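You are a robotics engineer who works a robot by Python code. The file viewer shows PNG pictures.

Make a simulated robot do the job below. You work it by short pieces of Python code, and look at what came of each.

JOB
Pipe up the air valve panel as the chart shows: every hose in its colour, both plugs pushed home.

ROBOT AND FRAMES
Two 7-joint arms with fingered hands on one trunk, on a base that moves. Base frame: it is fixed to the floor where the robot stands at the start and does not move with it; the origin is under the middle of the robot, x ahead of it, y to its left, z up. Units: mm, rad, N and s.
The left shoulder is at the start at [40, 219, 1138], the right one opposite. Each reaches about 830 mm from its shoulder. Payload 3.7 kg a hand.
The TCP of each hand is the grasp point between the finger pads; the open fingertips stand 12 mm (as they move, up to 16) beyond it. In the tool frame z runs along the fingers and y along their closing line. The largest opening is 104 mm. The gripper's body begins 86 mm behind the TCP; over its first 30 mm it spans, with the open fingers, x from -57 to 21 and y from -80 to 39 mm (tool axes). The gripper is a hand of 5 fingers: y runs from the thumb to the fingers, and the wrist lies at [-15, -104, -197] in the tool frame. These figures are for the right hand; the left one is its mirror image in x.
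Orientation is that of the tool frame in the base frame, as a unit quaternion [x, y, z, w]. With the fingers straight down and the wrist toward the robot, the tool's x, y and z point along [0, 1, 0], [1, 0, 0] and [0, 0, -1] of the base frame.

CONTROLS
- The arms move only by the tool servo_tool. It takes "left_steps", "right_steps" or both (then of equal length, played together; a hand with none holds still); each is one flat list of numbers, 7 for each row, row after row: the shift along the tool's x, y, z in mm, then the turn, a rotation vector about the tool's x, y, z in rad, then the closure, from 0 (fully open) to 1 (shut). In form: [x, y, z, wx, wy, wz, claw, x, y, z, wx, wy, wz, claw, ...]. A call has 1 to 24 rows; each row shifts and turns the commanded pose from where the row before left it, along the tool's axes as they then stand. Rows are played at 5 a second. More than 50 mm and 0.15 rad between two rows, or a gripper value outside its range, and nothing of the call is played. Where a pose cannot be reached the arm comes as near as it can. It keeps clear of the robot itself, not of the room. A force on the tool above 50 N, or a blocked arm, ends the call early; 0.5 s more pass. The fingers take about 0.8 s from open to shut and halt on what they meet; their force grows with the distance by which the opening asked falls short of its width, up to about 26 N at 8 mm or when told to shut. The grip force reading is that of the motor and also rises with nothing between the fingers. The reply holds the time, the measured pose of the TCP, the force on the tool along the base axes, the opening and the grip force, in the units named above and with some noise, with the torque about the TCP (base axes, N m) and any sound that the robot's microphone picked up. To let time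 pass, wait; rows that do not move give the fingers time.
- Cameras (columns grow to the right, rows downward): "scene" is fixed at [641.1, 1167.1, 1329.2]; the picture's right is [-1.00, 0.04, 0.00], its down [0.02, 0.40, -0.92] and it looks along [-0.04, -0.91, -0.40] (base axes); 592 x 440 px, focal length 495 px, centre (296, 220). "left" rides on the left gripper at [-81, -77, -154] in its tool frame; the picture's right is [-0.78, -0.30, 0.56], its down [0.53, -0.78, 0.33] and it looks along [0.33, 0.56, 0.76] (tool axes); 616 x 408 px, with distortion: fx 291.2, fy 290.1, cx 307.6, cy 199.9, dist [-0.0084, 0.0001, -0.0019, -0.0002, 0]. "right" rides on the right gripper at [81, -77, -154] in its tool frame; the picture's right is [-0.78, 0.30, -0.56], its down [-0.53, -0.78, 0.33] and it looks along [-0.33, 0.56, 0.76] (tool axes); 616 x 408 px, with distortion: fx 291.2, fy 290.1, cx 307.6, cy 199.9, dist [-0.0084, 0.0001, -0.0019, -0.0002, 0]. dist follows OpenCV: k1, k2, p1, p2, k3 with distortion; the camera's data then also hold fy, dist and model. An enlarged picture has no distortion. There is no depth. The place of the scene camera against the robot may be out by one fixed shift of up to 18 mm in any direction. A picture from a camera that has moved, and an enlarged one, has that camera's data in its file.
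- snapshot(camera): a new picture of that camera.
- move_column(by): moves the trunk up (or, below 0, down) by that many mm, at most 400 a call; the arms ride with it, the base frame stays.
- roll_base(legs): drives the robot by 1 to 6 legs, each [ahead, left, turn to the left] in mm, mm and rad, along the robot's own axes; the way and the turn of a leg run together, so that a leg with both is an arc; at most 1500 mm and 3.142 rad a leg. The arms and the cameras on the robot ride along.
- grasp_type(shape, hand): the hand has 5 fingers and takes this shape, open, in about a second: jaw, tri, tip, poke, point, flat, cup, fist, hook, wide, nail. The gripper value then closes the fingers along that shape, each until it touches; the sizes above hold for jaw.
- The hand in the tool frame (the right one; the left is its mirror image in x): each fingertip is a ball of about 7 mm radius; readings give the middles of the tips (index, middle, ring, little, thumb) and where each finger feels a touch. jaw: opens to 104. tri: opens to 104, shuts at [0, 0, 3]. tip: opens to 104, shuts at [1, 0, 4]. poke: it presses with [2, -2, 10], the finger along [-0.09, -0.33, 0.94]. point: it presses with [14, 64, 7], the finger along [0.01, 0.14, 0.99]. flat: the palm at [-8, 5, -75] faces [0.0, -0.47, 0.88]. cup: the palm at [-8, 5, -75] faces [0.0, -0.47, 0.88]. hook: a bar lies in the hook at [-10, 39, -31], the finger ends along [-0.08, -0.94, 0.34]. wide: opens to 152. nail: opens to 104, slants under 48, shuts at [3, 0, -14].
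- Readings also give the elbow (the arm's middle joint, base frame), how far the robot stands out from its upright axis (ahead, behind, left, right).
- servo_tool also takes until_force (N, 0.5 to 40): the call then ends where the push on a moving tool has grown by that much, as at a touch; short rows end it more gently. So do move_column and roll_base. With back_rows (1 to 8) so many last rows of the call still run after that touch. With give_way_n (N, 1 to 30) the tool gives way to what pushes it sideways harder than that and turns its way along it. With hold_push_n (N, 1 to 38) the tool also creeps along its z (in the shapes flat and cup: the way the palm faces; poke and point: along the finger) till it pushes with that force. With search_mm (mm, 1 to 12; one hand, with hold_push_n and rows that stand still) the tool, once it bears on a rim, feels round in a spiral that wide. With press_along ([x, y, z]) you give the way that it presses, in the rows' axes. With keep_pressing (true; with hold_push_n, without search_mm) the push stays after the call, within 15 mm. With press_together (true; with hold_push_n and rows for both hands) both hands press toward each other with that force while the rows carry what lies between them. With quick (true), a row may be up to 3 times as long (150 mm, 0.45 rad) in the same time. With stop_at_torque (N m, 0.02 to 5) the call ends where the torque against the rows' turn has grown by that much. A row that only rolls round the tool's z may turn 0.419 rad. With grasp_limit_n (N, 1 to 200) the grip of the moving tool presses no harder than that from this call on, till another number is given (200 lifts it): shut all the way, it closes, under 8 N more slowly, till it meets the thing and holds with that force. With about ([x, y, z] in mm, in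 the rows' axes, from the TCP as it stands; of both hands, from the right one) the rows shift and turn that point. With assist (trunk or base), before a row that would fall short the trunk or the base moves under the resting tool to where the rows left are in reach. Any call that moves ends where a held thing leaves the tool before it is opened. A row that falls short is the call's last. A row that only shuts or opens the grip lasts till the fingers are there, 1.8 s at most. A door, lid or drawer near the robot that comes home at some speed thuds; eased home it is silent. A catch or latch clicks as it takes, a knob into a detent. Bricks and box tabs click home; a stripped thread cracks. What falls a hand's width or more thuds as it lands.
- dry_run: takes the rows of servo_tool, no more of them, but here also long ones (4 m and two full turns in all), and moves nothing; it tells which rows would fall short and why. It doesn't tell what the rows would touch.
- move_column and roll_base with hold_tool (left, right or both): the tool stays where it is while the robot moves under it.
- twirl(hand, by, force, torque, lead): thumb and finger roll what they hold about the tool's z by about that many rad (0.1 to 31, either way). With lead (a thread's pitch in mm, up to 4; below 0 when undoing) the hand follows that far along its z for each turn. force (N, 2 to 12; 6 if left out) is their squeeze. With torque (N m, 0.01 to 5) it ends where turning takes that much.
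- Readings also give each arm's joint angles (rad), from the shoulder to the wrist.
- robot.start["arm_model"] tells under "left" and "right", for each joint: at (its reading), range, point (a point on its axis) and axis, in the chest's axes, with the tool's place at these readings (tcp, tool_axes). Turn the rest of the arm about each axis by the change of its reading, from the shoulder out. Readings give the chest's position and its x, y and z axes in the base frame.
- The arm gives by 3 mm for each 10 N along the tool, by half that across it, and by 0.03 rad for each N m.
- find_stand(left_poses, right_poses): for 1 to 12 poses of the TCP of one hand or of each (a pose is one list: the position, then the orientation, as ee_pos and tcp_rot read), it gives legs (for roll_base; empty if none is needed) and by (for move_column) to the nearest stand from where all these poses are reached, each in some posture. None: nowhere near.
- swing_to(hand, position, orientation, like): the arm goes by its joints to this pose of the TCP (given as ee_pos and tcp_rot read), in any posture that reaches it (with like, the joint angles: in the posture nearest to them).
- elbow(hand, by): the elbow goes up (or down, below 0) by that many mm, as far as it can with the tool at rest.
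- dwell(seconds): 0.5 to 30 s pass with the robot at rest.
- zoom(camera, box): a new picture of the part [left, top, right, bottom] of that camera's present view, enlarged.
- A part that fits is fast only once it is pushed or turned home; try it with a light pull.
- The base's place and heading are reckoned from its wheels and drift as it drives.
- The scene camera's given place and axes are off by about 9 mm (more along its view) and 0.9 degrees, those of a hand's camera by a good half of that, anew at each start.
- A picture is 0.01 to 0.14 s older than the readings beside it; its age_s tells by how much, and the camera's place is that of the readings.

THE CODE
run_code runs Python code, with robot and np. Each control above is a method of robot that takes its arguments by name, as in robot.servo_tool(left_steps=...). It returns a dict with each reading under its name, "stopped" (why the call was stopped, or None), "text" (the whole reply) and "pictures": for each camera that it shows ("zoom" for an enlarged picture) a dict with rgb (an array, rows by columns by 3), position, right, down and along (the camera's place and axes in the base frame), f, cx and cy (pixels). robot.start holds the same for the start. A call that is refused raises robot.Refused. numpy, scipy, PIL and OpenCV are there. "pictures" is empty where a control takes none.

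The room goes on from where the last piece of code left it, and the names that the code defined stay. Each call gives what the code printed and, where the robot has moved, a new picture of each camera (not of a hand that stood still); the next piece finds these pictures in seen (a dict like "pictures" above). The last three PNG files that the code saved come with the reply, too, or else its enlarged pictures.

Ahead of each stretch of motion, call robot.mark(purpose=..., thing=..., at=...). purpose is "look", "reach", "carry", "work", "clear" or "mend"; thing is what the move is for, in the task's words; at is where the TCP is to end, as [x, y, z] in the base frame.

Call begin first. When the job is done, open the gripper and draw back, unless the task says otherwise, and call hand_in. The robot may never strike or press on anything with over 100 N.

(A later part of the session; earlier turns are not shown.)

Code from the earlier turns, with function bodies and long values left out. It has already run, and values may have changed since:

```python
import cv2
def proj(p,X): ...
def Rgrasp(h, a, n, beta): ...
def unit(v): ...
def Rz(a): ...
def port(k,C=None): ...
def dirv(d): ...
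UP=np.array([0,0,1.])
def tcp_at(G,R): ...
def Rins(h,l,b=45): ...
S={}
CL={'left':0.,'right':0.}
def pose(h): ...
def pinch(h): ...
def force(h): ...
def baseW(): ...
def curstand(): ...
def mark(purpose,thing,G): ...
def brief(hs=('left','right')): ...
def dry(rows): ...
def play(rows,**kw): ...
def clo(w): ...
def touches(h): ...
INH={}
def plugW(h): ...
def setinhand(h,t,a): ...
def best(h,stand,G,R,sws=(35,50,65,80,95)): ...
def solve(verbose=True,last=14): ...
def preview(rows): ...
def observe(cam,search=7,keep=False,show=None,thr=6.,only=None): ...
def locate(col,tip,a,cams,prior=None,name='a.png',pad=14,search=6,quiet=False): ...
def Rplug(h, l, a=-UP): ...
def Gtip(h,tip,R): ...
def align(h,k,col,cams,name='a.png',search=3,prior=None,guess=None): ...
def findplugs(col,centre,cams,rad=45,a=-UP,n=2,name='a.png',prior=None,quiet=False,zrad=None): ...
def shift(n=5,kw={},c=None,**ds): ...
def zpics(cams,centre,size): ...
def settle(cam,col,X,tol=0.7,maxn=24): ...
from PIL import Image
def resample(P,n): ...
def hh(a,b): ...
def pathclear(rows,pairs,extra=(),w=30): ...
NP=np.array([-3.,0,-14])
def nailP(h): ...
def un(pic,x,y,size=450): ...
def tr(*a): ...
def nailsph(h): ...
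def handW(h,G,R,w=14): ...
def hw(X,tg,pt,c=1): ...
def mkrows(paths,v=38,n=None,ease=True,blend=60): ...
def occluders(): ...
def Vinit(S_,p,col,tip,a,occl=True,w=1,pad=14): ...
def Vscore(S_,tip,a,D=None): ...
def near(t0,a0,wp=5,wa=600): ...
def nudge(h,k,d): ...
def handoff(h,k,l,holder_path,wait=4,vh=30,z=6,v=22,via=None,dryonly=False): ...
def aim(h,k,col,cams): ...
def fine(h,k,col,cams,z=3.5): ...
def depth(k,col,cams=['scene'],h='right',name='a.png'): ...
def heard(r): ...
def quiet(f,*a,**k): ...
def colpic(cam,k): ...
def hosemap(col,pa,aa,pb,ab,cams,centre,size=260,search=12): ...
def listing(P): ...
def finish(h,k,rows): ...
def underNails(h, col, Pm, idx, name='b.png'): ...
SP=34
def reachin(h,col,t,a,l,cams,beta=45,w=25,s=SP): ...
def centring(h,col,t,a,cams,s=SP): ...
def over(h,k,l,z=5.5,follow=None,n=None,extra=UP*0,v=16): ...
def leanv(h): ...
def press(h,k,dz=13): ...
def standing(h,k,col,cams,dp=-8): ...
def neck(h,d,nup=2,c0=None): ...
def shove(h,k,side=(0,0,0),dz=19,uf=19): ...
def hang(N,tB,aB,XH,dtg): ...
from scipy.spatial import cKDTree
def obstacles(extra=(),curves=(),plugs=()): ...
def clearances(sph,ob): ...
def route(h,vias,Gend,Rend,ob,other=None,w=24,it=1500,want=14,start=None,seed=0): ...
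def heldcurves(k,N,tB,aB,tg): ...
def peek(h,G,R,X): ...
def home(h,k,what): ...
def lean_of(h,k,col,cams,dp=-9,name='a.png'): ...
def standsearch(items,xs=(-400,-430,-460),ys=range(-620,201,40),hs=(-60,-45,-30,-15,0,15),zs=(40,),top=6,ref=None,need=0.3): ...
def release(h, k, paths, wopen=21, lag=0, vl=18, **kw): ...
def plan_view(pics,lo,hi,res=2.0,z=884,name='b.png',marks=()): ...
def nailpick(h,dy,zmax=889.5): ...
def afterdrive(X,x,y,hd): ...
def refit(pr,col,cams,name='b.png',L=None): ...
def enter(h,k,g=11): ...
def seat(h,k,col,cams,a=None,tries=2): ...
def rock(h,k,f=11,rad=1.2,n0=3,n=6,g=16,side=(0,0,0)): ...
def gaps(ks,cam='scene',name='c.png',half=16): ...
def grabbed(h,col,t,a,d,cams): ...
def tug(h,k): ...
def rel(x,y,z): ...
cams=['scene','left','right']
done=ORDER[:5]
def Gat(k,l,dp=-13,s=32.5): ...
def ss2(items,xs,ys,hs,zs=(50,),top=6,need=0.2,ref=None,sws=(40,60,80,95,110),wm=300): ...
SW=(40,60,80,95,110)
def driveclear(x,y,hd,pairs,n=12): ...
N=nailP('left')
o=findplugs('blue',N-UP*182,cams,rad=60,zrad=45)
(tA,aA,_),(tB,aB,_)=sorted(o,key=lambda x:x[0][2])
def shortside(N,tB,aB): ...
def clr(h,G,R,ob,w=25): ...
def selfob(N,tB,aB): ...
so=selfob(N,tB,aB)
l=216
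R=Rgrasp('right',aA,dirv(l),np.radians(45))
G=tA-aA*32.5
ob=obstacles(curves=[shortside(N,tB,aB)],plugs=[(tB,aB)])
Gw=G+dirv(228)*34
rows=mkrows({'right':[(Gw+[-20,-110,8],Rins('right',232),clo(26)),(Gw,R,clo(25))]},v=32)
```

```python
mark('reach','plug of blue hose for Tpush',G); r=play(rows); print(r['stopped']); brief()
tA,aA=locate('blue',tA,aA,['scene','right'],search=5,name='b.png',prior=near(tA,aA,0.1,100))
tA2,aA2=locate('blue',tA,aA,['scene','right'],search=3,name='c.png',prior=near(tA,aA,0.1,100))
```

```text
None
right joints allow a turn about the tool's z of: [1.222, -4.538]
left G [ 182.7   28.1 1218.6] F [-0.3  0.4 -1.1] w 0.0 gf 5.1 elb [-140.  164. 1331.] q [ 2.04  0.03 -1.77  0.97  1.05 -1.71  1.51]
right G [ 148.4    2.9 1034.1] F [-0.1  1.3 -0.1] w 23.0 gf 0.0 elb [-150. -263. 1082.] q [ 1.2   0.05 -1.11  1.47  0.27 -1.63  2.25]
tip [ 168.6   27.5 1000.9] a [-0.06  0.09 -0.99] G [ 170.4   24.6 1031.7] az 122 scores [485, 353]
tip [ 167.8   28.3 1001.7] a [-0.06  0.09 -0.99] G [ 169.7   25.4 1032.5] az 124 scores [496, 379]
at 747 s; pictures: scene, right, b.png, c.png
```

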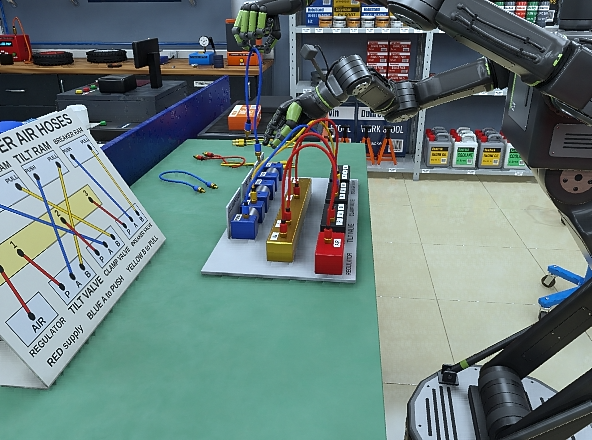

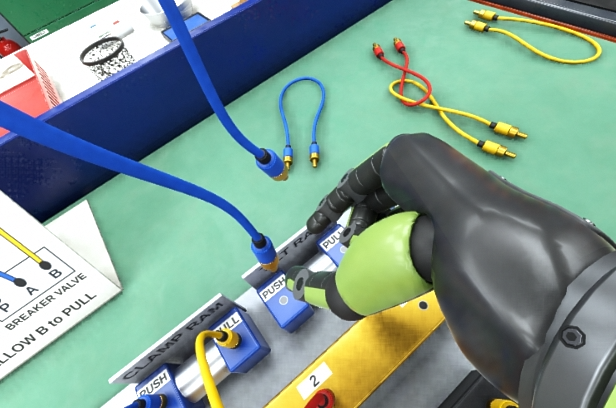

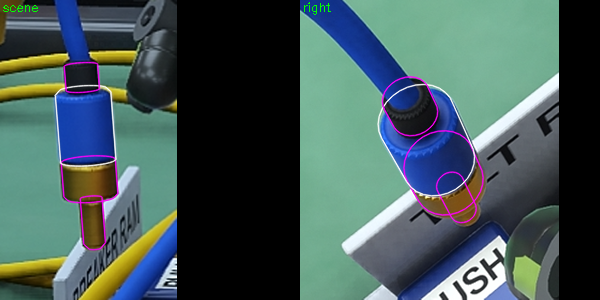

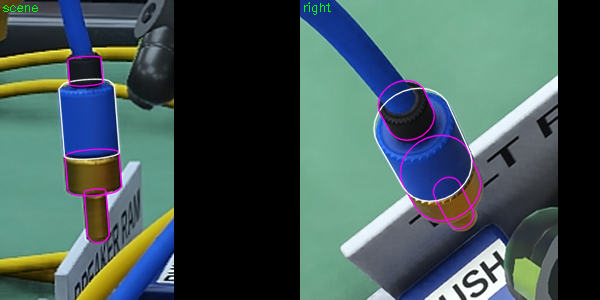

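```python
cs=['scene','right']
t,a,d=reachin('right','blue',(tA+tA2)/2,aA2,l,cs,s=32.5)
```

```text
right joints allow a turn about the tool's z of: [1.047, -3.665]
right G [ 170.3   22.7 1033.6] F [-0.7 -0.2  0. ] w 23.0 gf 0.2 elb [-144. -242. 1088.] q [ 1.22 -0.02 -1.1   1.33  0.25 -1.55  2.25]
tip [ 167.8   29.3 1002. ] a [-0.09  0.11 -0.99] G [ 170.5   26.1 1032.7] az 130 scores [356, 242]
stereo offsets lateral 2.2 y -2.4 along -0.3
right offset lateral 2.9 y -1.3 along 2.5 a [-0.05  0.08 -1.  ] score 304
['right_fingertips: [[0.1, 20.2, 3.9], [-7.8, -3.3, -46.9], [-26.2, -7.1, -55.1], [-36.1, -8.9, -61.7], [0.2, -20.8, 3.2]]']
d [1.9 2.7 0.3]
at 749 s; pictures: scene, right, b.png, a.png
```

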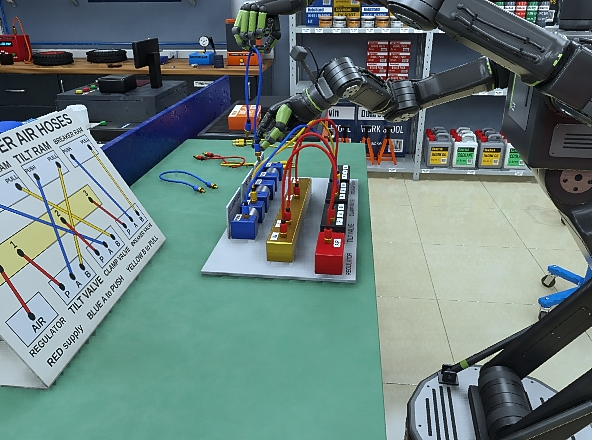

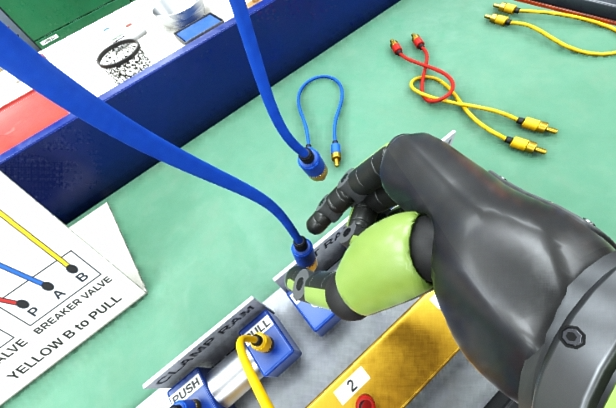

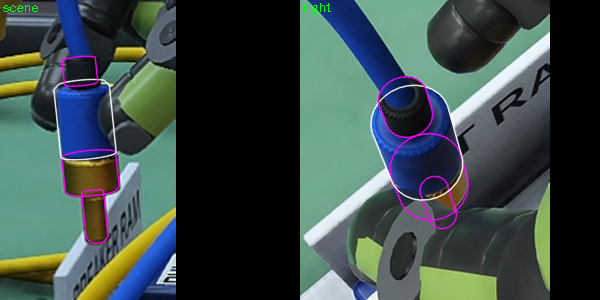

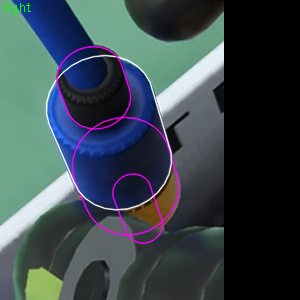

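```python
ok=grabbed('right','blue',t,a,d,cs); print(ok,INH)
```

```text
right joints allow a turn about the tool's z of: [1.047, -3.491]
right G [ 172.4   25.9 1035.2] F [-0.3  0.9  0.2] w 13.5 gf 10.0 elb [-142. -240. 1097.] q [ 1.24 -0.02 -1.13  1.31  0.27 -1.54  2.27]
['right_fingertips: [[0.8, 11.1, 3.4], [-7.8, -3.4, -56.2], [-25.0, -7.0, -63.3], [-36.1, -7.4, -68.9], [-0.4, -12.1, 2.3]]', 'right_touch: [[0.8, 8.1, 2.7], -, -, -, [1.2, -7.3, 2.8]]']
tip [ 168.2   30.8 1003. ] a [-0.07  0.12 -0.99] G [ 170.4   27.2 1033.7] az 121 scores [380, 94]
right in hand: tip [-23.6  -2.8  26.1] a [-0.7  -0.02  0.71] beta 44.7 s 32.7 axis off [-0.6 -2.1 -0.7]
True {'right': (array([-23.59,  -2.78,  26.1 ]), array([-0.7 , -0.02,  0.71]))}
at 751 s; pictures: scene, right, b.png
```

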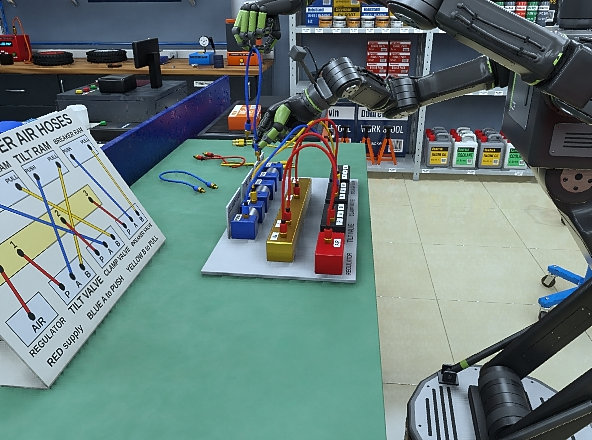

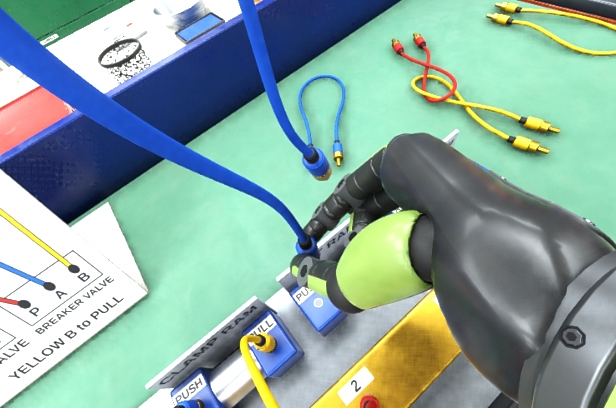

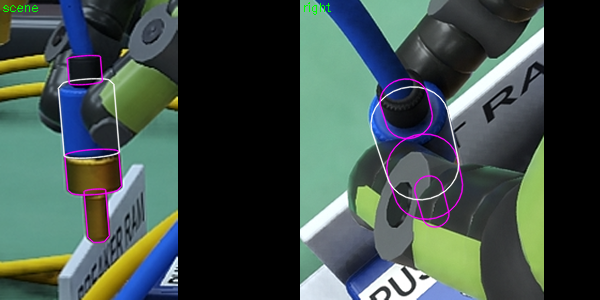

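```python
k='Tpush'; lean=254
R=Rplug('right',lean); G=Gtip('right',port(k)+UP*5.5,R)
tg0=128.7; LH=hw([222,22,1210],128,20)
rows=mkrows({'right':[(G,R,1)],'left':[LH]},n=9)
print(dry(rows),pathclear(rows,done,w=14),best('left',curstand(),*LH[:2],SW))
mark('carry','plug of blue hose to Tpush',G)
r=play(rows,until_force=4); print(r['stopped']); brief(); print(touches('right'),touches('left'))
t,a=aim('right',k,'blue',cams)
```

```text
every row is in reach {'right': [('plug', ((42, 'Cpull'), 6)), ('hose', ((12, 'CB'), 2)), ('panel', (13, 8))], 'left': [('plug', ((229, 'Cpull'), 8)), ('hose', ((165, 'CB'), 0)), ('panel', (239, 8))], 'hands': (46, 0)} (0.37, 95)
None
left joints allow a turn about the tool's z of: [1.745, -0.175] | right joints allow a turn about the tool's z of: [1.396, -1.571]
left G [ 225.    26.2 1191.5] F [-0.5 -0.3 -3.8] w 0.0 gf 5.0 elb [-128.  137. 1298.] q [ 1.94 -0.05 -1.75  0.72  0.97 -1.58  1.4 ]
right G [170.1  38.9 970. ] F [ 0.8 -0.9  3.8] w 13.1 gf 9.6 elb [-156. -313. 1072.] q [ 1.18  0.2  -1.24  1.32  0.58 -0.85  1.68]
['right_fingertips: [[0.8, 11.1, 3.4], [-8.0, -1.8, -58.4], [-25.0, -4.7, -66.4], [-37.9, -6.4, -70.5], [3.0, -12.6, 2.6]]', 'right_touch: [[2.4, 6.8, 3.5], -, -, -, [1.7, -6.8, 2.6]]'] ['left_fingertips: [[-3.5, 1.3, -13.6], [8.7, -3.1, -56.4], [24.9, -5.4, -63.8], [37.1, -5.9, -69.3], [-1.8, -13.0, -14.5]]']
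left no ports
right no ports
['scene ring 6.8 [-0.2 -0.3]'] tip-port [-1.06  2.72  8.68] a [-0.08  0.07 -0.99] scores [281, 58, 127]
right in hand: tip [-19.8  -4.7  26.3] a [-0.67 -0.12  0.73] beta 42.2 s 30.5 axis off [ 0.5 -1.   0.3]
at 756 s; pictures: scene, right, left, z.png, a.png
```

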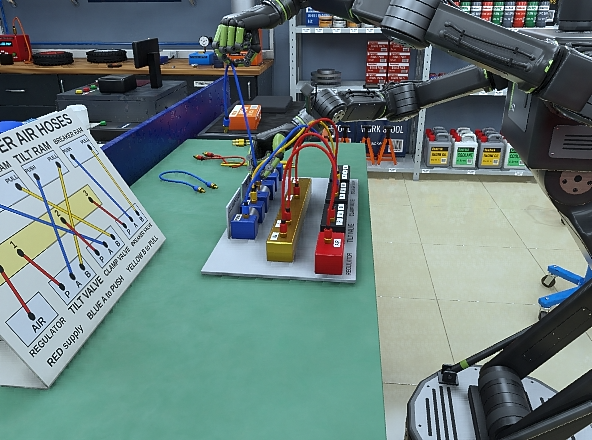

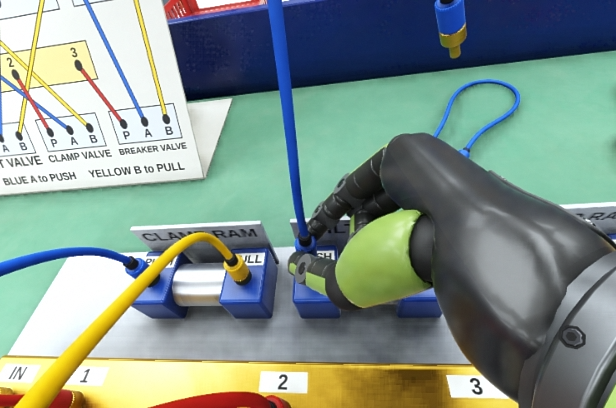

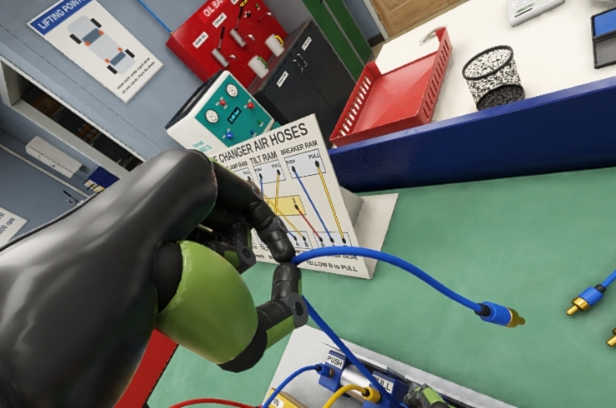

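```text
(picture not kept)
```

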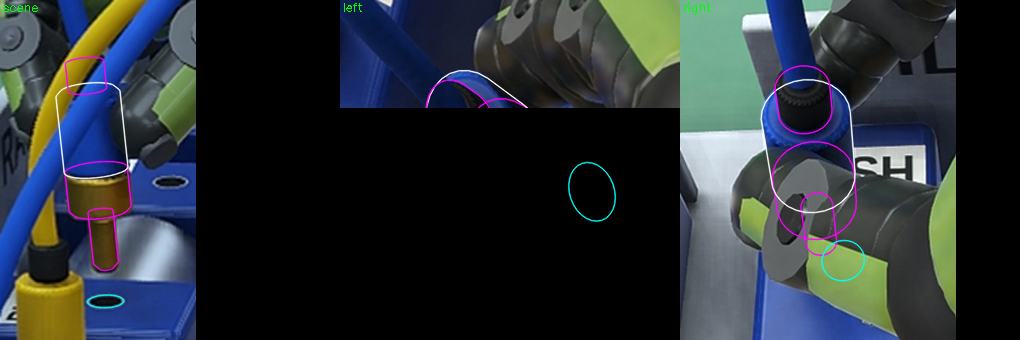

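```python
mark('carry','blue hose TA-Tpush',pinch('left')-UP*28)
r=shift(3,left=[-2,0,-28]); brief(); print(touches('right'))
t,a=aim('right',k,'blue',cs)
N=nailP('left'); o=findplugs('blue',N+[30,-40,-150],['scene','left','right'],rad=45,n=1,name='b.png',a=[0.2,-0.25,-1])
```

```text
left joints allow a turn about the tool's z of: [1.92, -0.349]
left G [ 222.8   24.4 1165.6] F [-1.1 -0.3 -0.9] w 0.0 gf 5.6 elb [-120.  147. 1277.] q [ 1.85 -0.01 -1.64  0.82  0.83 -1.63  1.45]
right G [169.7  40.1 970.1] F [0.2 0.1 0. ] w 15.0 gf 10.1 elb [-155. -311. 1073.] q [ 1.17  0.2  -1.24  1.32  0.57 -0.85  1.68]
['right_fingertips: [[0.8, 11.1, 3.4], [-8.0, -1.8, -58.4], [-25.0, -4.7, -66.4], [-37.9, -6.4, -70.5], [-0.1, -11.9, 2.4]]', 'right_touch: [[0.8, 7.2, 3.4], -, -, -, [0.8, -6.9, 2.0]]']
right no ports
['scene ring 7.6 [-0.1 -0.1]'] tip-port [-1.5   1.35  6.79] a [-0.08  0.02 -1.  ] scores [259, 143]
right in hand: tip [-22.9  -4.1  26. ] a [-0.7  -0.11  0.7 ] beta 44.8 s 32.4 axis off [-0.2 -0.6 -0.3]
G [ 234.4  -19.9 1016.1] tip [240.2 -27.1 986.5] a [ 0.18 -0.23 -0.95] scores [427, -63, 156] coarse 3.86
at 760 s; pictures: scene, left, z.png, a.png, b.png
```

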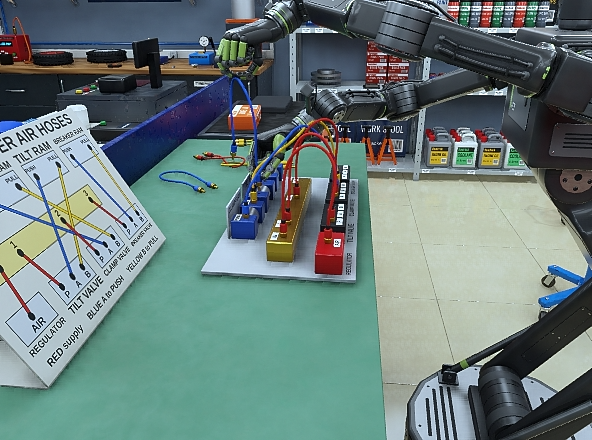

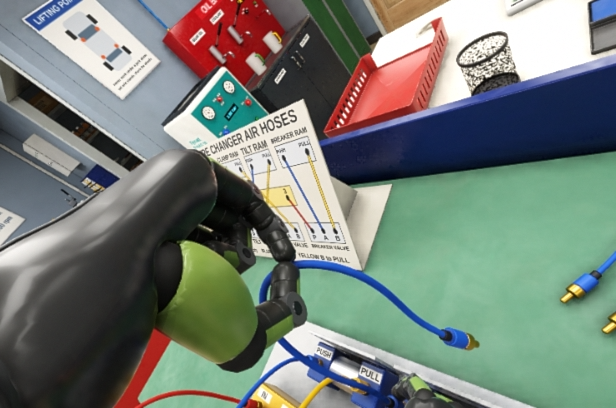

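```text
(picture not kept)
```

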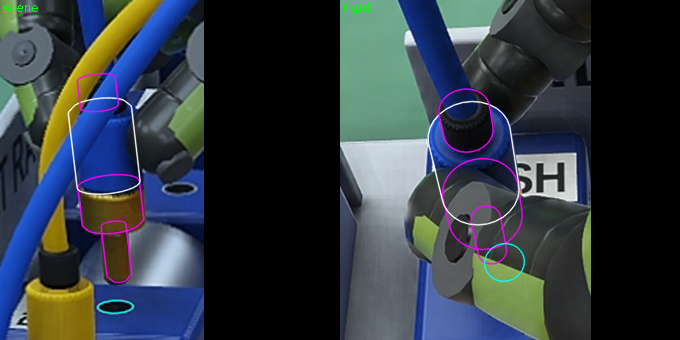

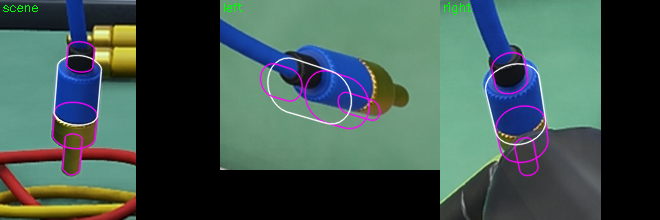

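```python
def bigview(k,t,a,cam='scene',half=34,name='c.png',zc=20):
    X=port(k)+UP*zc; p=zpics([cam],X,45)[0]; u=proj(p,X); s=p['f']/np.linalg.norm(X-p['position'])*half; M=np.array([[330/s,0,330-u[0]*330/s],[0,330/s,330-u[1]*330/s]])
    im=cv2.warpAffine(p['rgb'],M,(660,660),flags=cv2.INTER_CUBIC); im=(255*(im/255.)**0.75).astype(np.uint8)
    f=lambda Q:(proj(p,np.array(Q))@M[:,:2].T+M[:,2])
    for Q,c in (([port(k)+UP*z for z in range(0,56,4)],(0,255,255)),([t-a*s_ for s_ in range(0,47,3)],(255,0,255))):
        for x in f(Q): cv2.circle(im,(int(round(x[0])),int(round(x[1]))),1,c,-1)
    e=unit(np.cross(UP,X-p['position']))
    for sg in (-1,1):
        for x in f([t-a*s_+e*sg*6.8 for s_ in range(14,41,2)]): cv2.circle(im,(int(round(x[0])),int(round(x[1]))),1,(255,255,255),-1)
    Image.fromarray(im).save(name)
bigview(k,t,a)
```

```text
at 760 s; pictures: c.png
```

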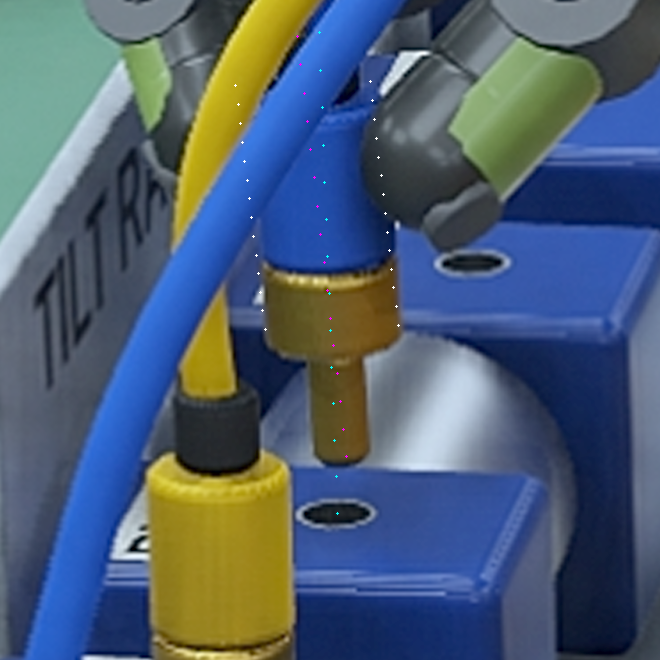

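```python
a0=unit([-0.03,0.015,-1])
t,a=align('right',k,'blue',cs,search=0,guess=(t+[0.9,0,0],a0),prior=lambda t,a:30000*np.sum((a-a0)**2)); setinhand('right',t,a)
def enter2(h,k,dl,g=11):
    X=port(k); R=pose(h)[1]; t,a=plugW(h); d=X+UP*2-t
    ra=np.zeros((2,7)); ra[0,:3]=R.T@(d*[1,1,.5]); ra[1,:3]=R.T@(d*[0,0,.5])
    rb=np.zeros((5,7)); rb[:,:3]=R.T@np.array([0,0,-9.5/5]); rows=np.r_[ra,rb]; rows[:,6]=1
    rl=np.zeros((7,7)); rl[:4,:3]=pose('left')[1].T@np.array(dl,float)/4; rl[:,6]=CL['left']
    r=play({h:rows,'left':rl},until_force=5); tt=plugW(h)[0]-X; print('enter',bool(r['stopped']),tt.round(1),force(h).round(1),'w %.1f gf %.1f'%(S[h+'_grip_width'],S[h+'_finger_force']),touches(h)[-1]); return tt[2]
if np.linalg.norm((t-port(k))[:2])<2.5:
    mark('work','push blue plug into Tpush',port(k)+UP*19.5); z=enter2('right',k,[0,0,-11])
    dp,aa=lean_of('right',k,'blue',cs,dp=z); print(dp,aa); bigview(k,port(k)+UP*dp,aa)
```

```text
right no ports
[] tip-port [-0.91  1.11  6.51] a [-0.04  0.02 -1.  ] scores [301, 91]
right in hand: tip [-23.2  -3.5  26.1] a [-0.69 -0.07  0.72] beta 44.2 s 32.5 axis off [-0.5 -1.2 -0.7]
enter False [-0.4 -1.4 -6.2] [ 0.7 -0.9  4.8] w 13.4 gf 9.8 right_touch: [[0.5, 7.1, 3.2], -, -, -, [1.8, -7.1, 3.4]]
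right no ports
[] tip-port [-0.19 -0.11 -4.08] a [-0.05  0.04 -1.  ] scores [228, 149]
-4.078089653197935 [-0.05  0.04 -1.  ]
at 762 s; pictures: scene, right, left, z.png, a.png, c.png
```

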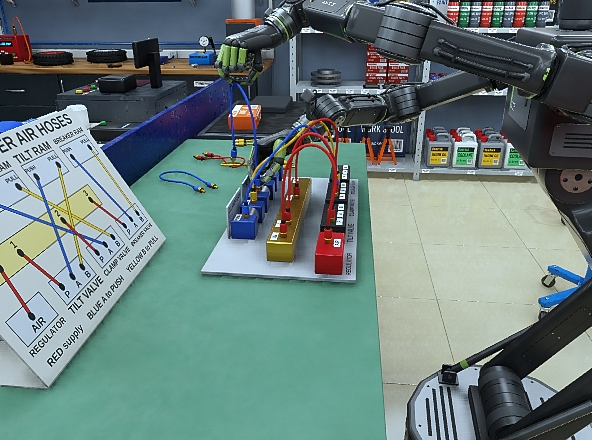

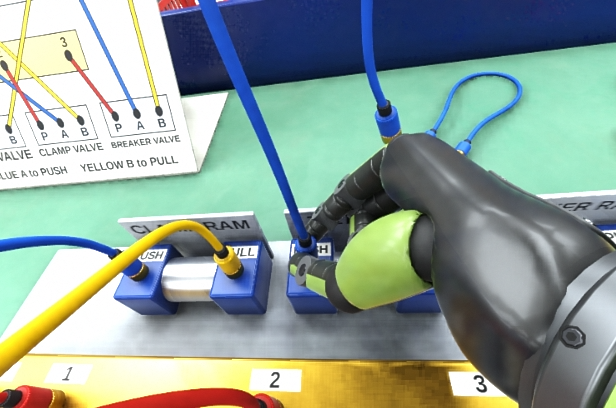

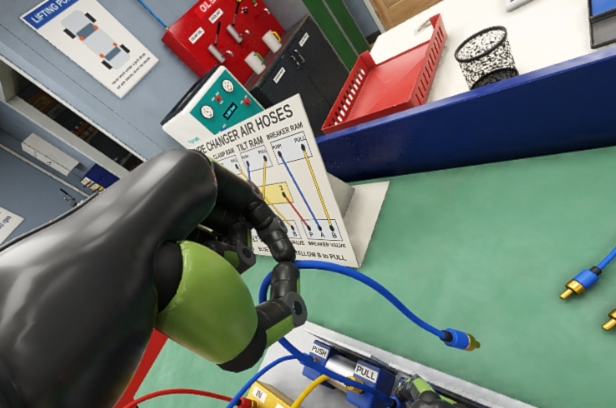

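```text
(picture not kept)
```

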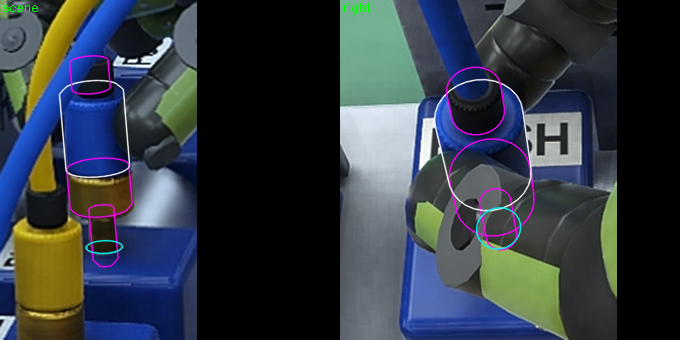

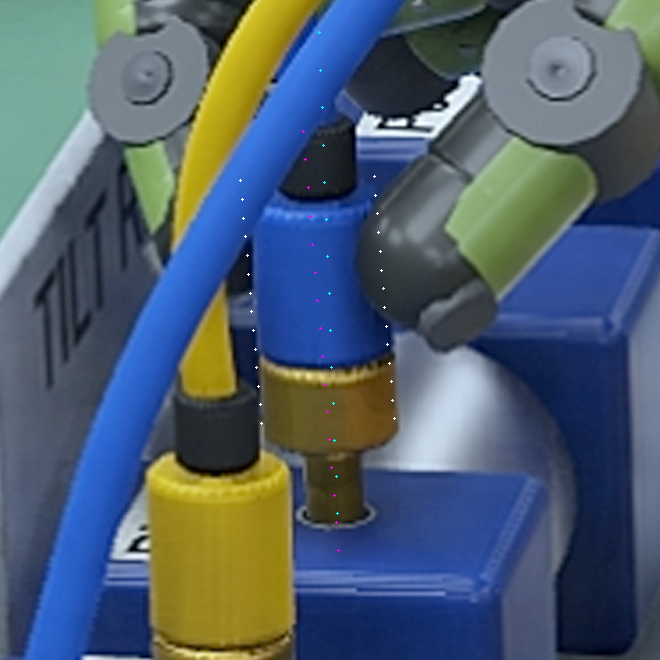

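```python
sn=rock('right',k,f=13,g=17,side=(-0.6,0.3,0),n0=4,n=6,rad=1.0); print(sn)
dp,aa=lean_of('right',k,'blue',cs,dp=-12); print(dp,aa); bigview(k,port(k)+UP*dp,aa)
```

```text
rock None [ 1.9 -2.  15.9] [ 0.9 -0.1 10.7] ['heard: snap'] w 11.5 gf 17.1 right_touch: [[4.9, 7.6, 3.0], -, -, -, [3.8, -7.0, 3.1]]
True
right no ports
[] tip-port [  0.06   0.   -12.89] a [-0.03  0.01 -1.  ] scores [173, 121]
-12.893664916333819 [-0.03  0.01 -1.  ]
at 766 s; pictures: scene, right, z.png, a.png, c.png
```

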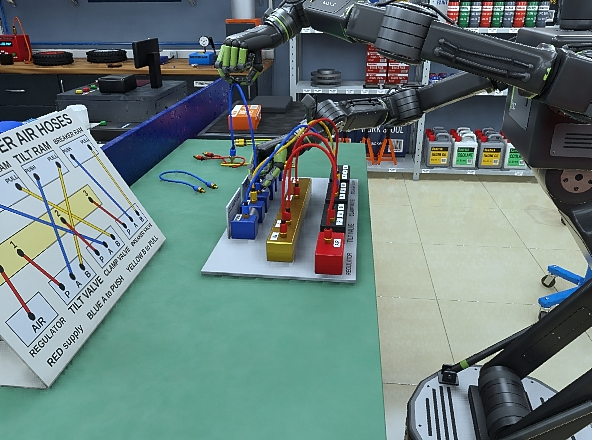

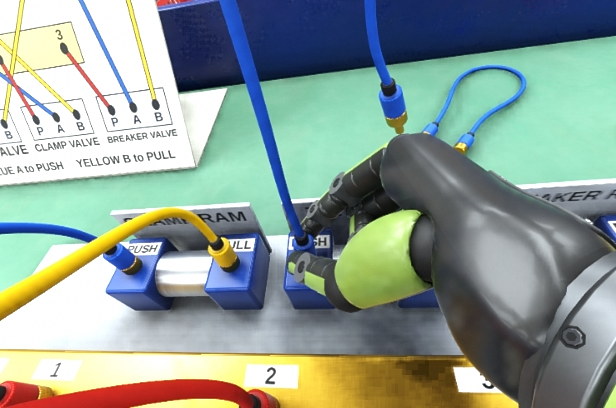

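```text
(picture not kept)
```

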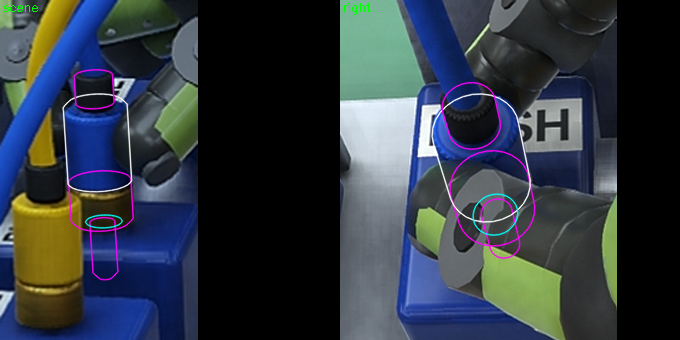

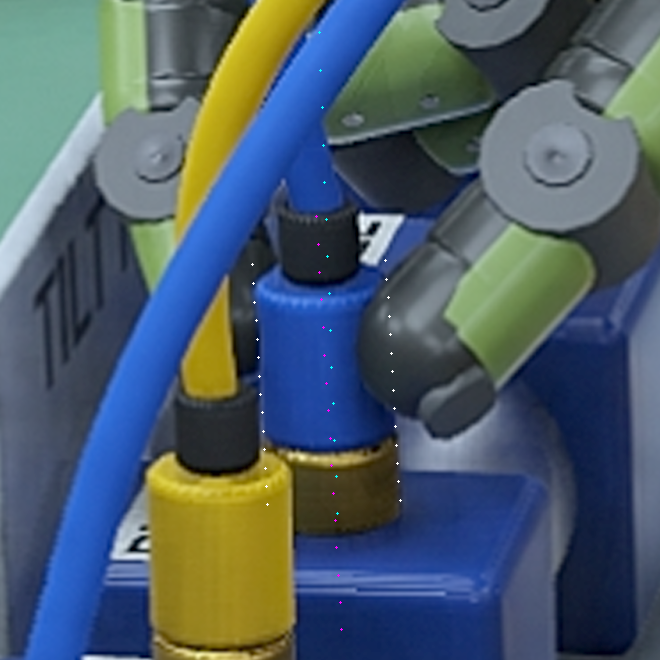

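```python
mark('work','light pull on blue plug in Tpush',port(k)+UP*22); f=tug('right',k)
print('depth',depth(k,'blue',cs)); gaps([k])
N=nailP('left'); tB,aB,_=findplugs('blue',[235,-20,1005],['scene','right'],rad=20,n=1,name='b.png',a=[0.2,-0.25,-1])[0]
XH=np.array([140,-8,1176.]); tg2=20; GB,aB2=hang(N,tB,aB,XH,tg2-128); print(GB.round(),aB2.round(2),'taut',np.linalg.norm(XH-port(k)-UP*33),best('left',curstand(),*hw(XH,tg2,25)[:2],SW))
ob=obstacles(extra=[k],curves=[[port(k)+UP*33,port(k)+UP*120,XH+dirv(tg2)*22-UP*20,XH]])
for l in (255,270,285,300):
    R=Rgrasp('right',aB2,dirv(l),np.radians(45)); print(l,clr('right',GB,R,ob),best('right',curstand(),GB,R,SW),hh(handW('right',GB,R,25),handW('left',*hw(XH,tg2,25)[:2])))
```

```text
pull [ 3.3 -1.9 18.3] [-0.4  0.7 -0.5] []
right no ports
[] tip-port [  0.11  -0.09 -12.8 ] a [-0.03  0.03 -1.  ] scores [190, 91]
depth -12.798513960788569
G [ 238.5  -20.5 1006.7] tip [244.9 -28.8 977.5] a [ 0.21 -0.27 -0.94] scores [355, 371] coarse 4.51
[  97.  -12. 1014.] [-0.32 -0.11 -0.94] taut 218.83341875422772 (0.89, 60)
255 [34, 77, 73] (0.76, 95) 47
270 [45, 78, 73] (0.77, 95) 39
285 [53, 75, 72] (0.72, 95) 31
300 [47, 70, 59] (0.59, 80) 26
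at 768 s; pictures: scene, a.png, c.png, b.png
```

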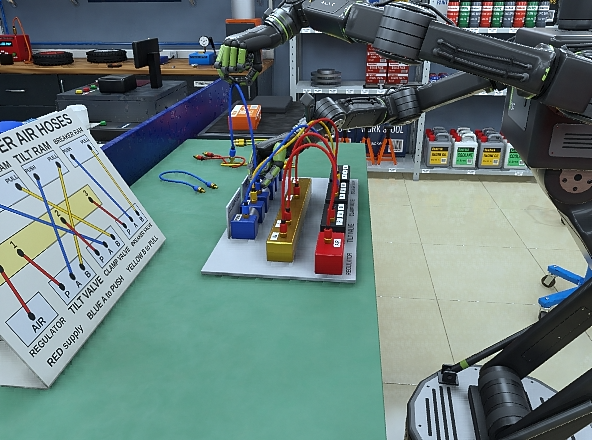

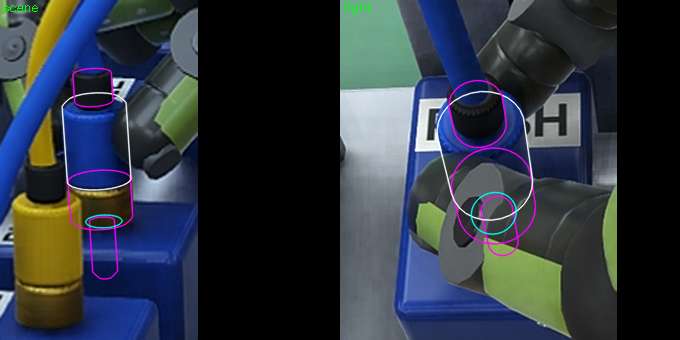

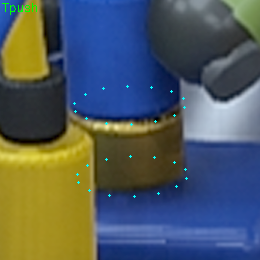

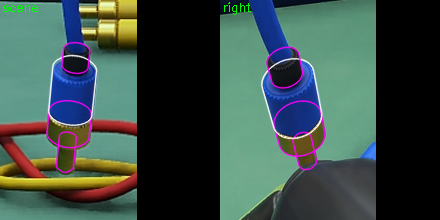

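```python
l2=278; R2=Rgrasp('right',unit(aB2+[0.1,0.03,0]),dirv(l2),np.radians(45)); Gw=GB+dirv(272)*60
G0=pinch('right')
rows=release('right',k,{'right':[(G0+dirv(250)*38+UP*16,None,clo(23)),(Gw,R2,clo(25))],'left':[hw(XH,tg2,25)]},lag=5,vl=24,v=26)
if rows is not None:
    pv=preview(rows); out=[]
    for (Gl,Rl),(Gr,Rr) in zip(pv['left'],pv['right']):
        Nn=tcp_at(Gl,Rl)+Rl@NP; dtg=np.degrees(np.arctan2(Rl[1,0],Rl[0,0])-np.arctan2(pose('left')[1][1,0],pose('left')[1][0,0])); g,aa=hang(N,tB,aB,Nn,dtg)
        out.append((clr('right',Gr,Rr,selfob(Nn,g+aa*SP,aa))[:2],round(np.linalg.norm(Nn-port(k)-UP*33))))
    print(out)
```

```text
36 every row is in reach {'right': [('plug', ((-2, 'Tpush'), 0)), ('hose', ((19, 'CB'), 0)), ('panel', (-1, 0))], 'left': [('plug', ((173, 'Tpush'), 14)), ('hose', ((98, 'CB'), 32)), ('panel', (200, 0))], 'hands': (44, 12)}
[([33, 30], 214), ([33, 30], 214), ([36, 31], 214), ([41, 35], 214), ([47, 41], 214), ([53, 48], 214), ([59, 55], 214), ([65, 61], 214), ([71, 67], 214), ([76, 72], 213), ([79, 75], 213), ([78, 73], 213), ([73, 68], 212), ([68, 64], 212), ([64, 59], 212), ([60, 54], 212), ([56, 50], 212), ([53, 45], 212), ([49, 42], 212), ([47, 39], 212), ([45, 36], 212), ([43, 34], 213), ([42, 31], 213), ([42, 30], 213), ([42, 29], 214), ([42, 29], 214), ([42, 30], 215), ([43, 32], 215), ([44, 34], 216), ([46, 37], 216), ([48, 39], 217), ([50, 42], 218), ([51, 45], 218), ([53, 46], 218), ([53, 47], 219), ([54, 48], 219)]
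at 768 s; pictures: scene
```

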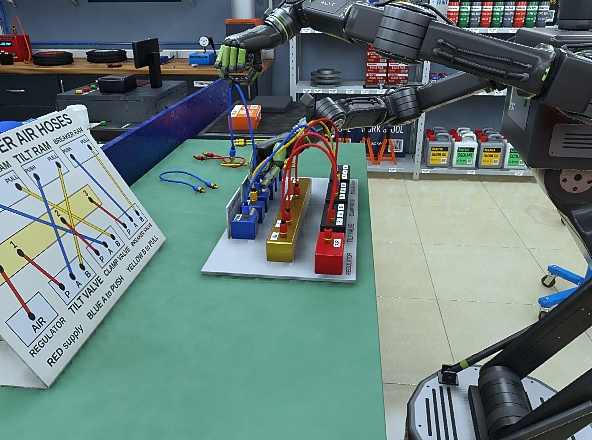

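```python
rows=release('right',k,{'right':[(G0+dirv(250)*38+UP*16,None,clo(23)),(Gw,R2,clo(25))],'left':[hw(XH,tg2,25)]},lag=4,vl=41,v=30)
mark('reach','second plug of blue hose, for TA',Gw); r=finish('right',k,rows); print(r['stopped'])
settle('right','blue',GB)
tB2,aB2,_=findplugs('blue',GB,cams,rad=25,n=1,name='b.png',a=aB2)[0]; gaps([k])
```

```text
24 every row is in reach {'right': [('plug', ((-2, 'Tpush'), 0)), ('hose', ((19, 'CB'), 0)), ('panel', (-1, 0))], 'left': [('plug', ((173, 'Tpush'), 10)), ('hose', ((98, 'CB'), 21)), ('panel', (200, 0))], 'hands': (45, 9)}
left joints allow a turn about the tool's z of: [0.698, -2.793] | right joints allow a turn about the tool's z of: [1.571, -1.396]
right G [  98.8  -71.2 1016.1] F [-0.1 -1.  -0.7] w 26.8 gf 0.1 elb [-177. -405. 1120.] q [ 1.29  0.51 -1.14  1.39  1.5  -1.06  0.89]
left G [ 145.3  -13.9 1159.9] F [-0.4  0.8 -0.1] w 0.0 gf 5.3 elb [-131.  319. 1198.] q [ 1.59  0.53 -1.19  1.19  2.   -0.99 -0.61]
None
settle [0.8 0.1 0.7]
G [  88.7  -23.4 1014.9] tip [ 78.3 -27.6 985.9] a [-0.33 -0.14 -0.93] scores [61, 443, 428] coarse 4.24
at 777 s; pictures: scene, right, left, b.png, c.png
```

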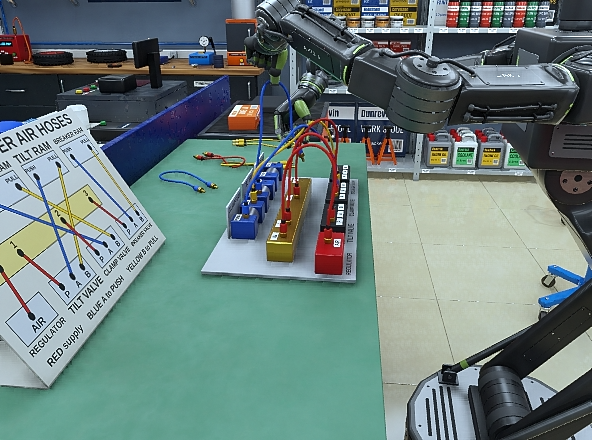

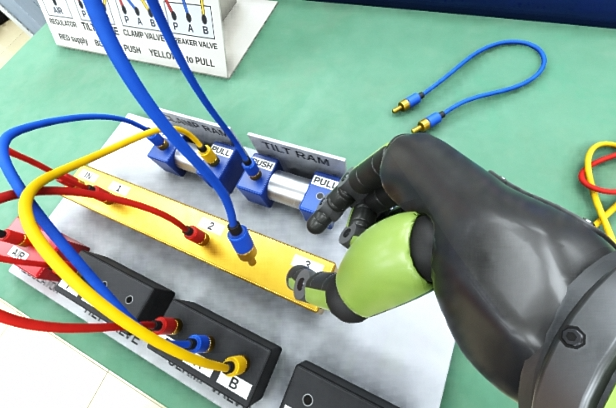

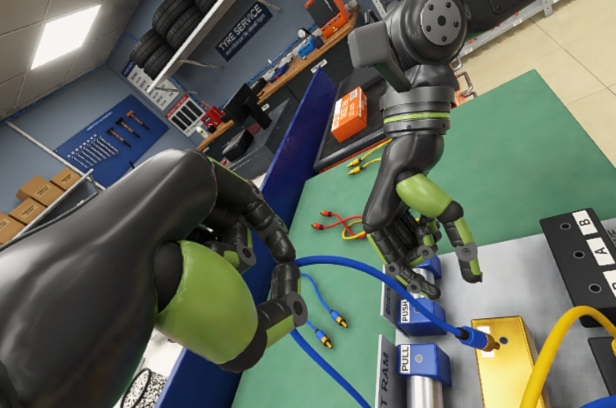

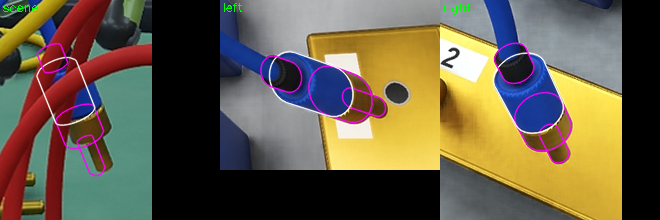

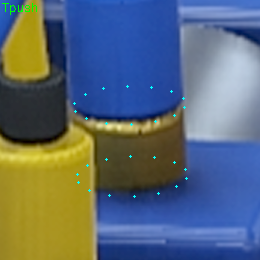

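```python
lr=['left','right']
R=Rgrasp('right',aB2,dirv(l2),np.radians(45)); G=tB2-aB2*32.5
hc=hh(handW('right',G,R,25),handW('left',pinch('left'),pose('left')[1])); print(hc,clr('right',G,R,ob),best('right',curstand(),G,R,SW))
if hc>20:
    mark('reach','second plug of blue hose, for TA',G)
    t,a,d=reachin('right','blue',tB2,aB2,l2,lr,s=32.5)
```

```text
40 [45, 85, 74] (0.78, 95)
right joints allow a turn about the tool's z of: [1.222, -1.396]
right G [  88.9  -23.2 1017.1] F [0.5 0.5 1.1] w 26.8 gf 0.0 elb [-153. -363. 1134.] q [ 1.37  0.37 -1.21  1.3   1.5  -1.15  1.01]
tip [ 77.6 -28.4 985.8] a [-0.34 -0.14 -0.93] G [  88.   -24.2 1014.8] az 202 scores [367, 340]
stereo offsets lateral -0.7 y -0.1 along 1.1
right offset lateral -0.8 y -0.4 along 2.3 a [-0.33 -0.15 -0.93] score 347
['right_fingertips: [[0.7, 20.7, 4.6], [-7.6, -4.1, -47.4], [-25.1, -6.8, -55.0], [-36.7, -8.1, -62.0], [-0.4, -19.2, 3.0]]']
d [-0.4 -0.3 -0.6]
at 778 s; pictures: scene, right, b.png, a.png
```

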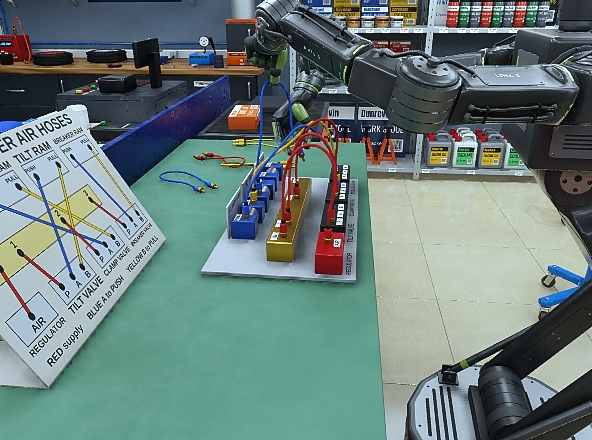

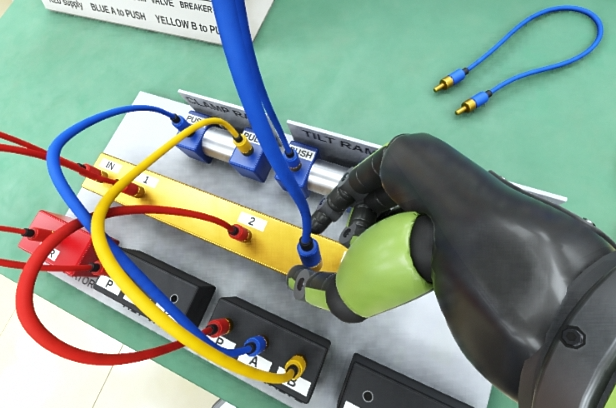

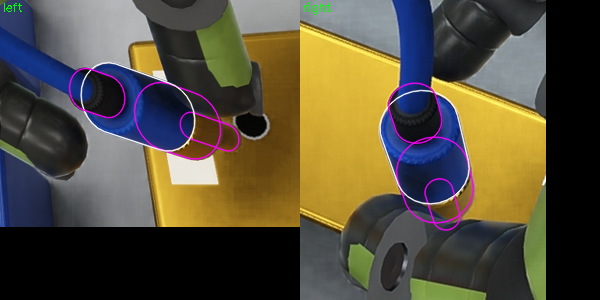

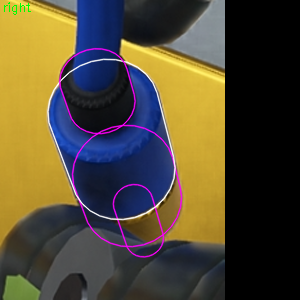

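```python
ok=grabbed('right','blue',t,a,d,lr); print(ok)
k='TA'; lean=228; Rr=Rplug('right',lean); Gr=Gtip('right',port(k)+UP*6,Rr)
obs_=obstacles()
for X,tg,pt in [([-40,257,1150],48,28),([-70,250,1140],55,28),([-80,240,1120],60,30),([-60,260,1160],45,20),([-90,260,1130],65,25),([-30,270,1165],35,20)]:
    G_,R_,_=hw(X,tg,pt); print(X,tg,pt,peek('left',G_,R_,port(k)+UP*15),clr('left',G_,R_,obs_),hh(handW('left',G_,R_),handW('right',Gr,Rr)),hh(handW('left',G_,R_),handW('right',Gr+UP*170,Rr)),best('left',curstand(),G_,R_,SW))
```

```text
right joints allow a turn about the tool's z of: [1.222, -1.396]
right G [  88.8  -23.5 1016.8] F [-0.4 -0.1  0.9] w 15.8 gf 9.7 elb [-153. -362. 1133.] q [ 1.37  0.37 -1.21  1.31  1.5  -1.15  1.01]
['right_fingertips: [[0.9, 11.3, 3.2], [-8.5, -3.6, -57.4], [-25.5, -6.5, -64.4], [-35.9, -7.1, -68.5], [-0.5, -11.9, 2.0]]', 'right_touch: [[1.9, 7.5, 2.7], -, -, -, [2.1, -7.4, 3.4]]']
tip [ 78.9 -24.2 984.9] a [-0.32 -0.11 -0.94] G [  88.9  -20.8 1014. ] az 199 scores [337, 217]
right in hand: tip [-20.8   1.9  29.6] a [-0.69  0.02  0.72] beta 43.5 s 33.3 axis off [2.1 1.4 1.9]
True
[-40, 257, 1150] 48 28 az 141 el 50 dist 381 u 0.52 v 0.22 [71, 180, 204] 89 85 (0.42, 40)
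[-70, 250, 1140] 55 28 az 150 el 47 dist 382 u 0.47 v 0.19 [87, 181, 202] 69 77 (0.22, 40)
[-80, 240, 1120] 60 30 az 156 el 45 dist 365 u 0.45 v 0.18 [86, 168, 186] 55 71 (0.09, 60)
[-60, 260, 1160] 45 20 az 142 el 52 dist 407 u 0.41 v 0.13 [92, 196, 222] 81 82 (0.44, 40)
[-90, 260, 1130] 65 25 az 156 el 47 dist 383 u 0.48 v 0.09 [93, 181, 200] 73 90 (0.09, 60)
[-30, 270, 1165] 35 20 az 131 el 52 dist 409 u 0.43 v 0.13 [78, 194, 222] 103 95 (0.68, 60)
at 781 s; pictures: scene, right, b.png
```

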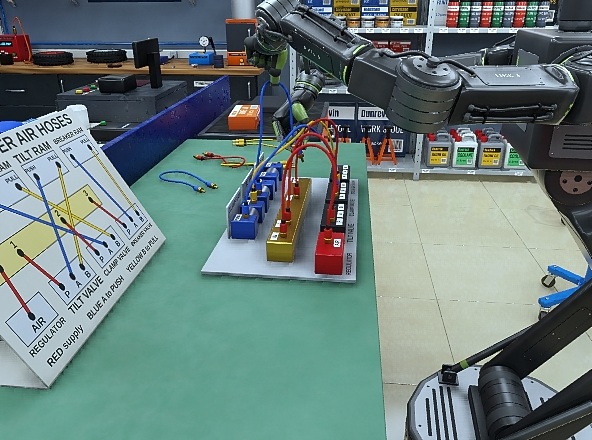

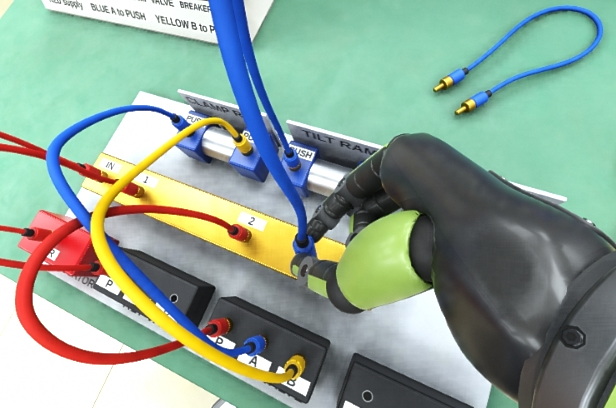

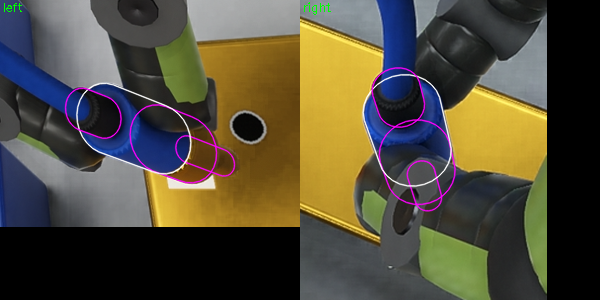

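```python
res=[]
import re
for x in (-100,-70,-40):
  for y in (240,280,320):
    for z in (1080,1110,1140):
      for tg in (20,35,50):
        for pt in (25,40):
            G_,R_,_=hw([x,y,z],tg,pt); c=clr('left',G_,R_,obs_)
            if c[0]<35: continue
            s=peek('left',G_,R_,port(k)+UP*15); v=[float(q) for q in re.findall(r'-?\d+\.?\d*',s)]
            if not (0.15<v[3]<0.75 and abs(v[4])<0.45): continue
            m=best('left',curstand(),G_,R_,(40,60,80))[0]
            if m>0.35: res.append((round(v[1]+v[2]/20),(x,y,z),tg,pt,s,c[0],float(m)))
res.sort(); [print(r_) for r_ in res[:10]]
def plugsph(h,G,R):
    t,a=INH[h]; P=tcp_at(G,R); return np.array([np.r_[P+R@(t-a*s),r_] for s,r_ in ((2,3),(8,3),(17,7),(26,7))])
def carryclear(h,rows,ob):
    o=[(clr(h,G,R,ob,14),[round(float(x)) for x in clearances(plugsph(h,G,R),ob)]) for G,R in preview({h:rows})[h]]
    return 'hand',np.min([x[0] for x in o],0),'plug',np.min([x[1] for x in o],0),[min(x[0][0],x[1][0]) for x in o]
path=[([88,-15,1110],Rplug('right',268),1),([62,40,1158],Rplug('right',250),1),([12,122,1150],Rplug('right',232),1),(Gr+[0,2,110],Rr,1),(Gr,Rr,1)]
rr=mkrows({'right':path},v=32)['right']; print(len(rr),dry({'right':rr}),carryclear('right',rr,obs_))
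```

```text
(48, (-100, 320, 1080), 20, 40, 'az 127 el 27 dist 420 u 0.20 v 0.17', 98, 0.44)
(48, (-100, 320, 1080), 35, 40, 'az 134 el 28 dist 409 u 0.32 v 0.10', 95, 0.58)
(48, (-70, 320, 1080), 20, 40, 'az 123 el 28 dist 404 u 0.26 v 0.15', 73, 0.45)
(49, (-100, 280, 1080), 20, 40, 'az 131 el 29 dist 392 u 0.17 v 0.24', 80, 0.5)
(49, (-100, 280, 1080), 35, 40, 'az 138 el 30 dist 385 u 0.28 v 0.17', 86, 0.46)
(49, (-100, 320, 1080), 50, 40, 'az 140 el 29 dist 394 u 0.46 v 0.04', 92, 0.39)
(49, (-70, 320, 1080), 35, 40, 'az 130 el 29 dist 392 u 0.39 v 0.09', 70, 0.65)
(49, (-40, 320, 1080), 20, 40, 'az 119 el 29 dist 391 u 0.33 v 0.13', 51, 0.46)
(50, (-70, 240, 1080), 20, 40, 'az 132 el 33 dist 349 u 0.21 v 0.31', 45, 0.61)
(50, (-70, 280, 1080), 20, 40, 'az 127 el 31 dist 376 u 0.24 v 0.22', 59, 0.52)
19 every row is in reach ('hand', array([19, 23, 33]), 'plug', array([18, 23,  5]), [48, 45, 43, 43, 42, 40, 32, 25, 24, 18, 30, 47, 38, 25, 21, 19, 21, 23, 24])
at 781 s; pictures: scene
```

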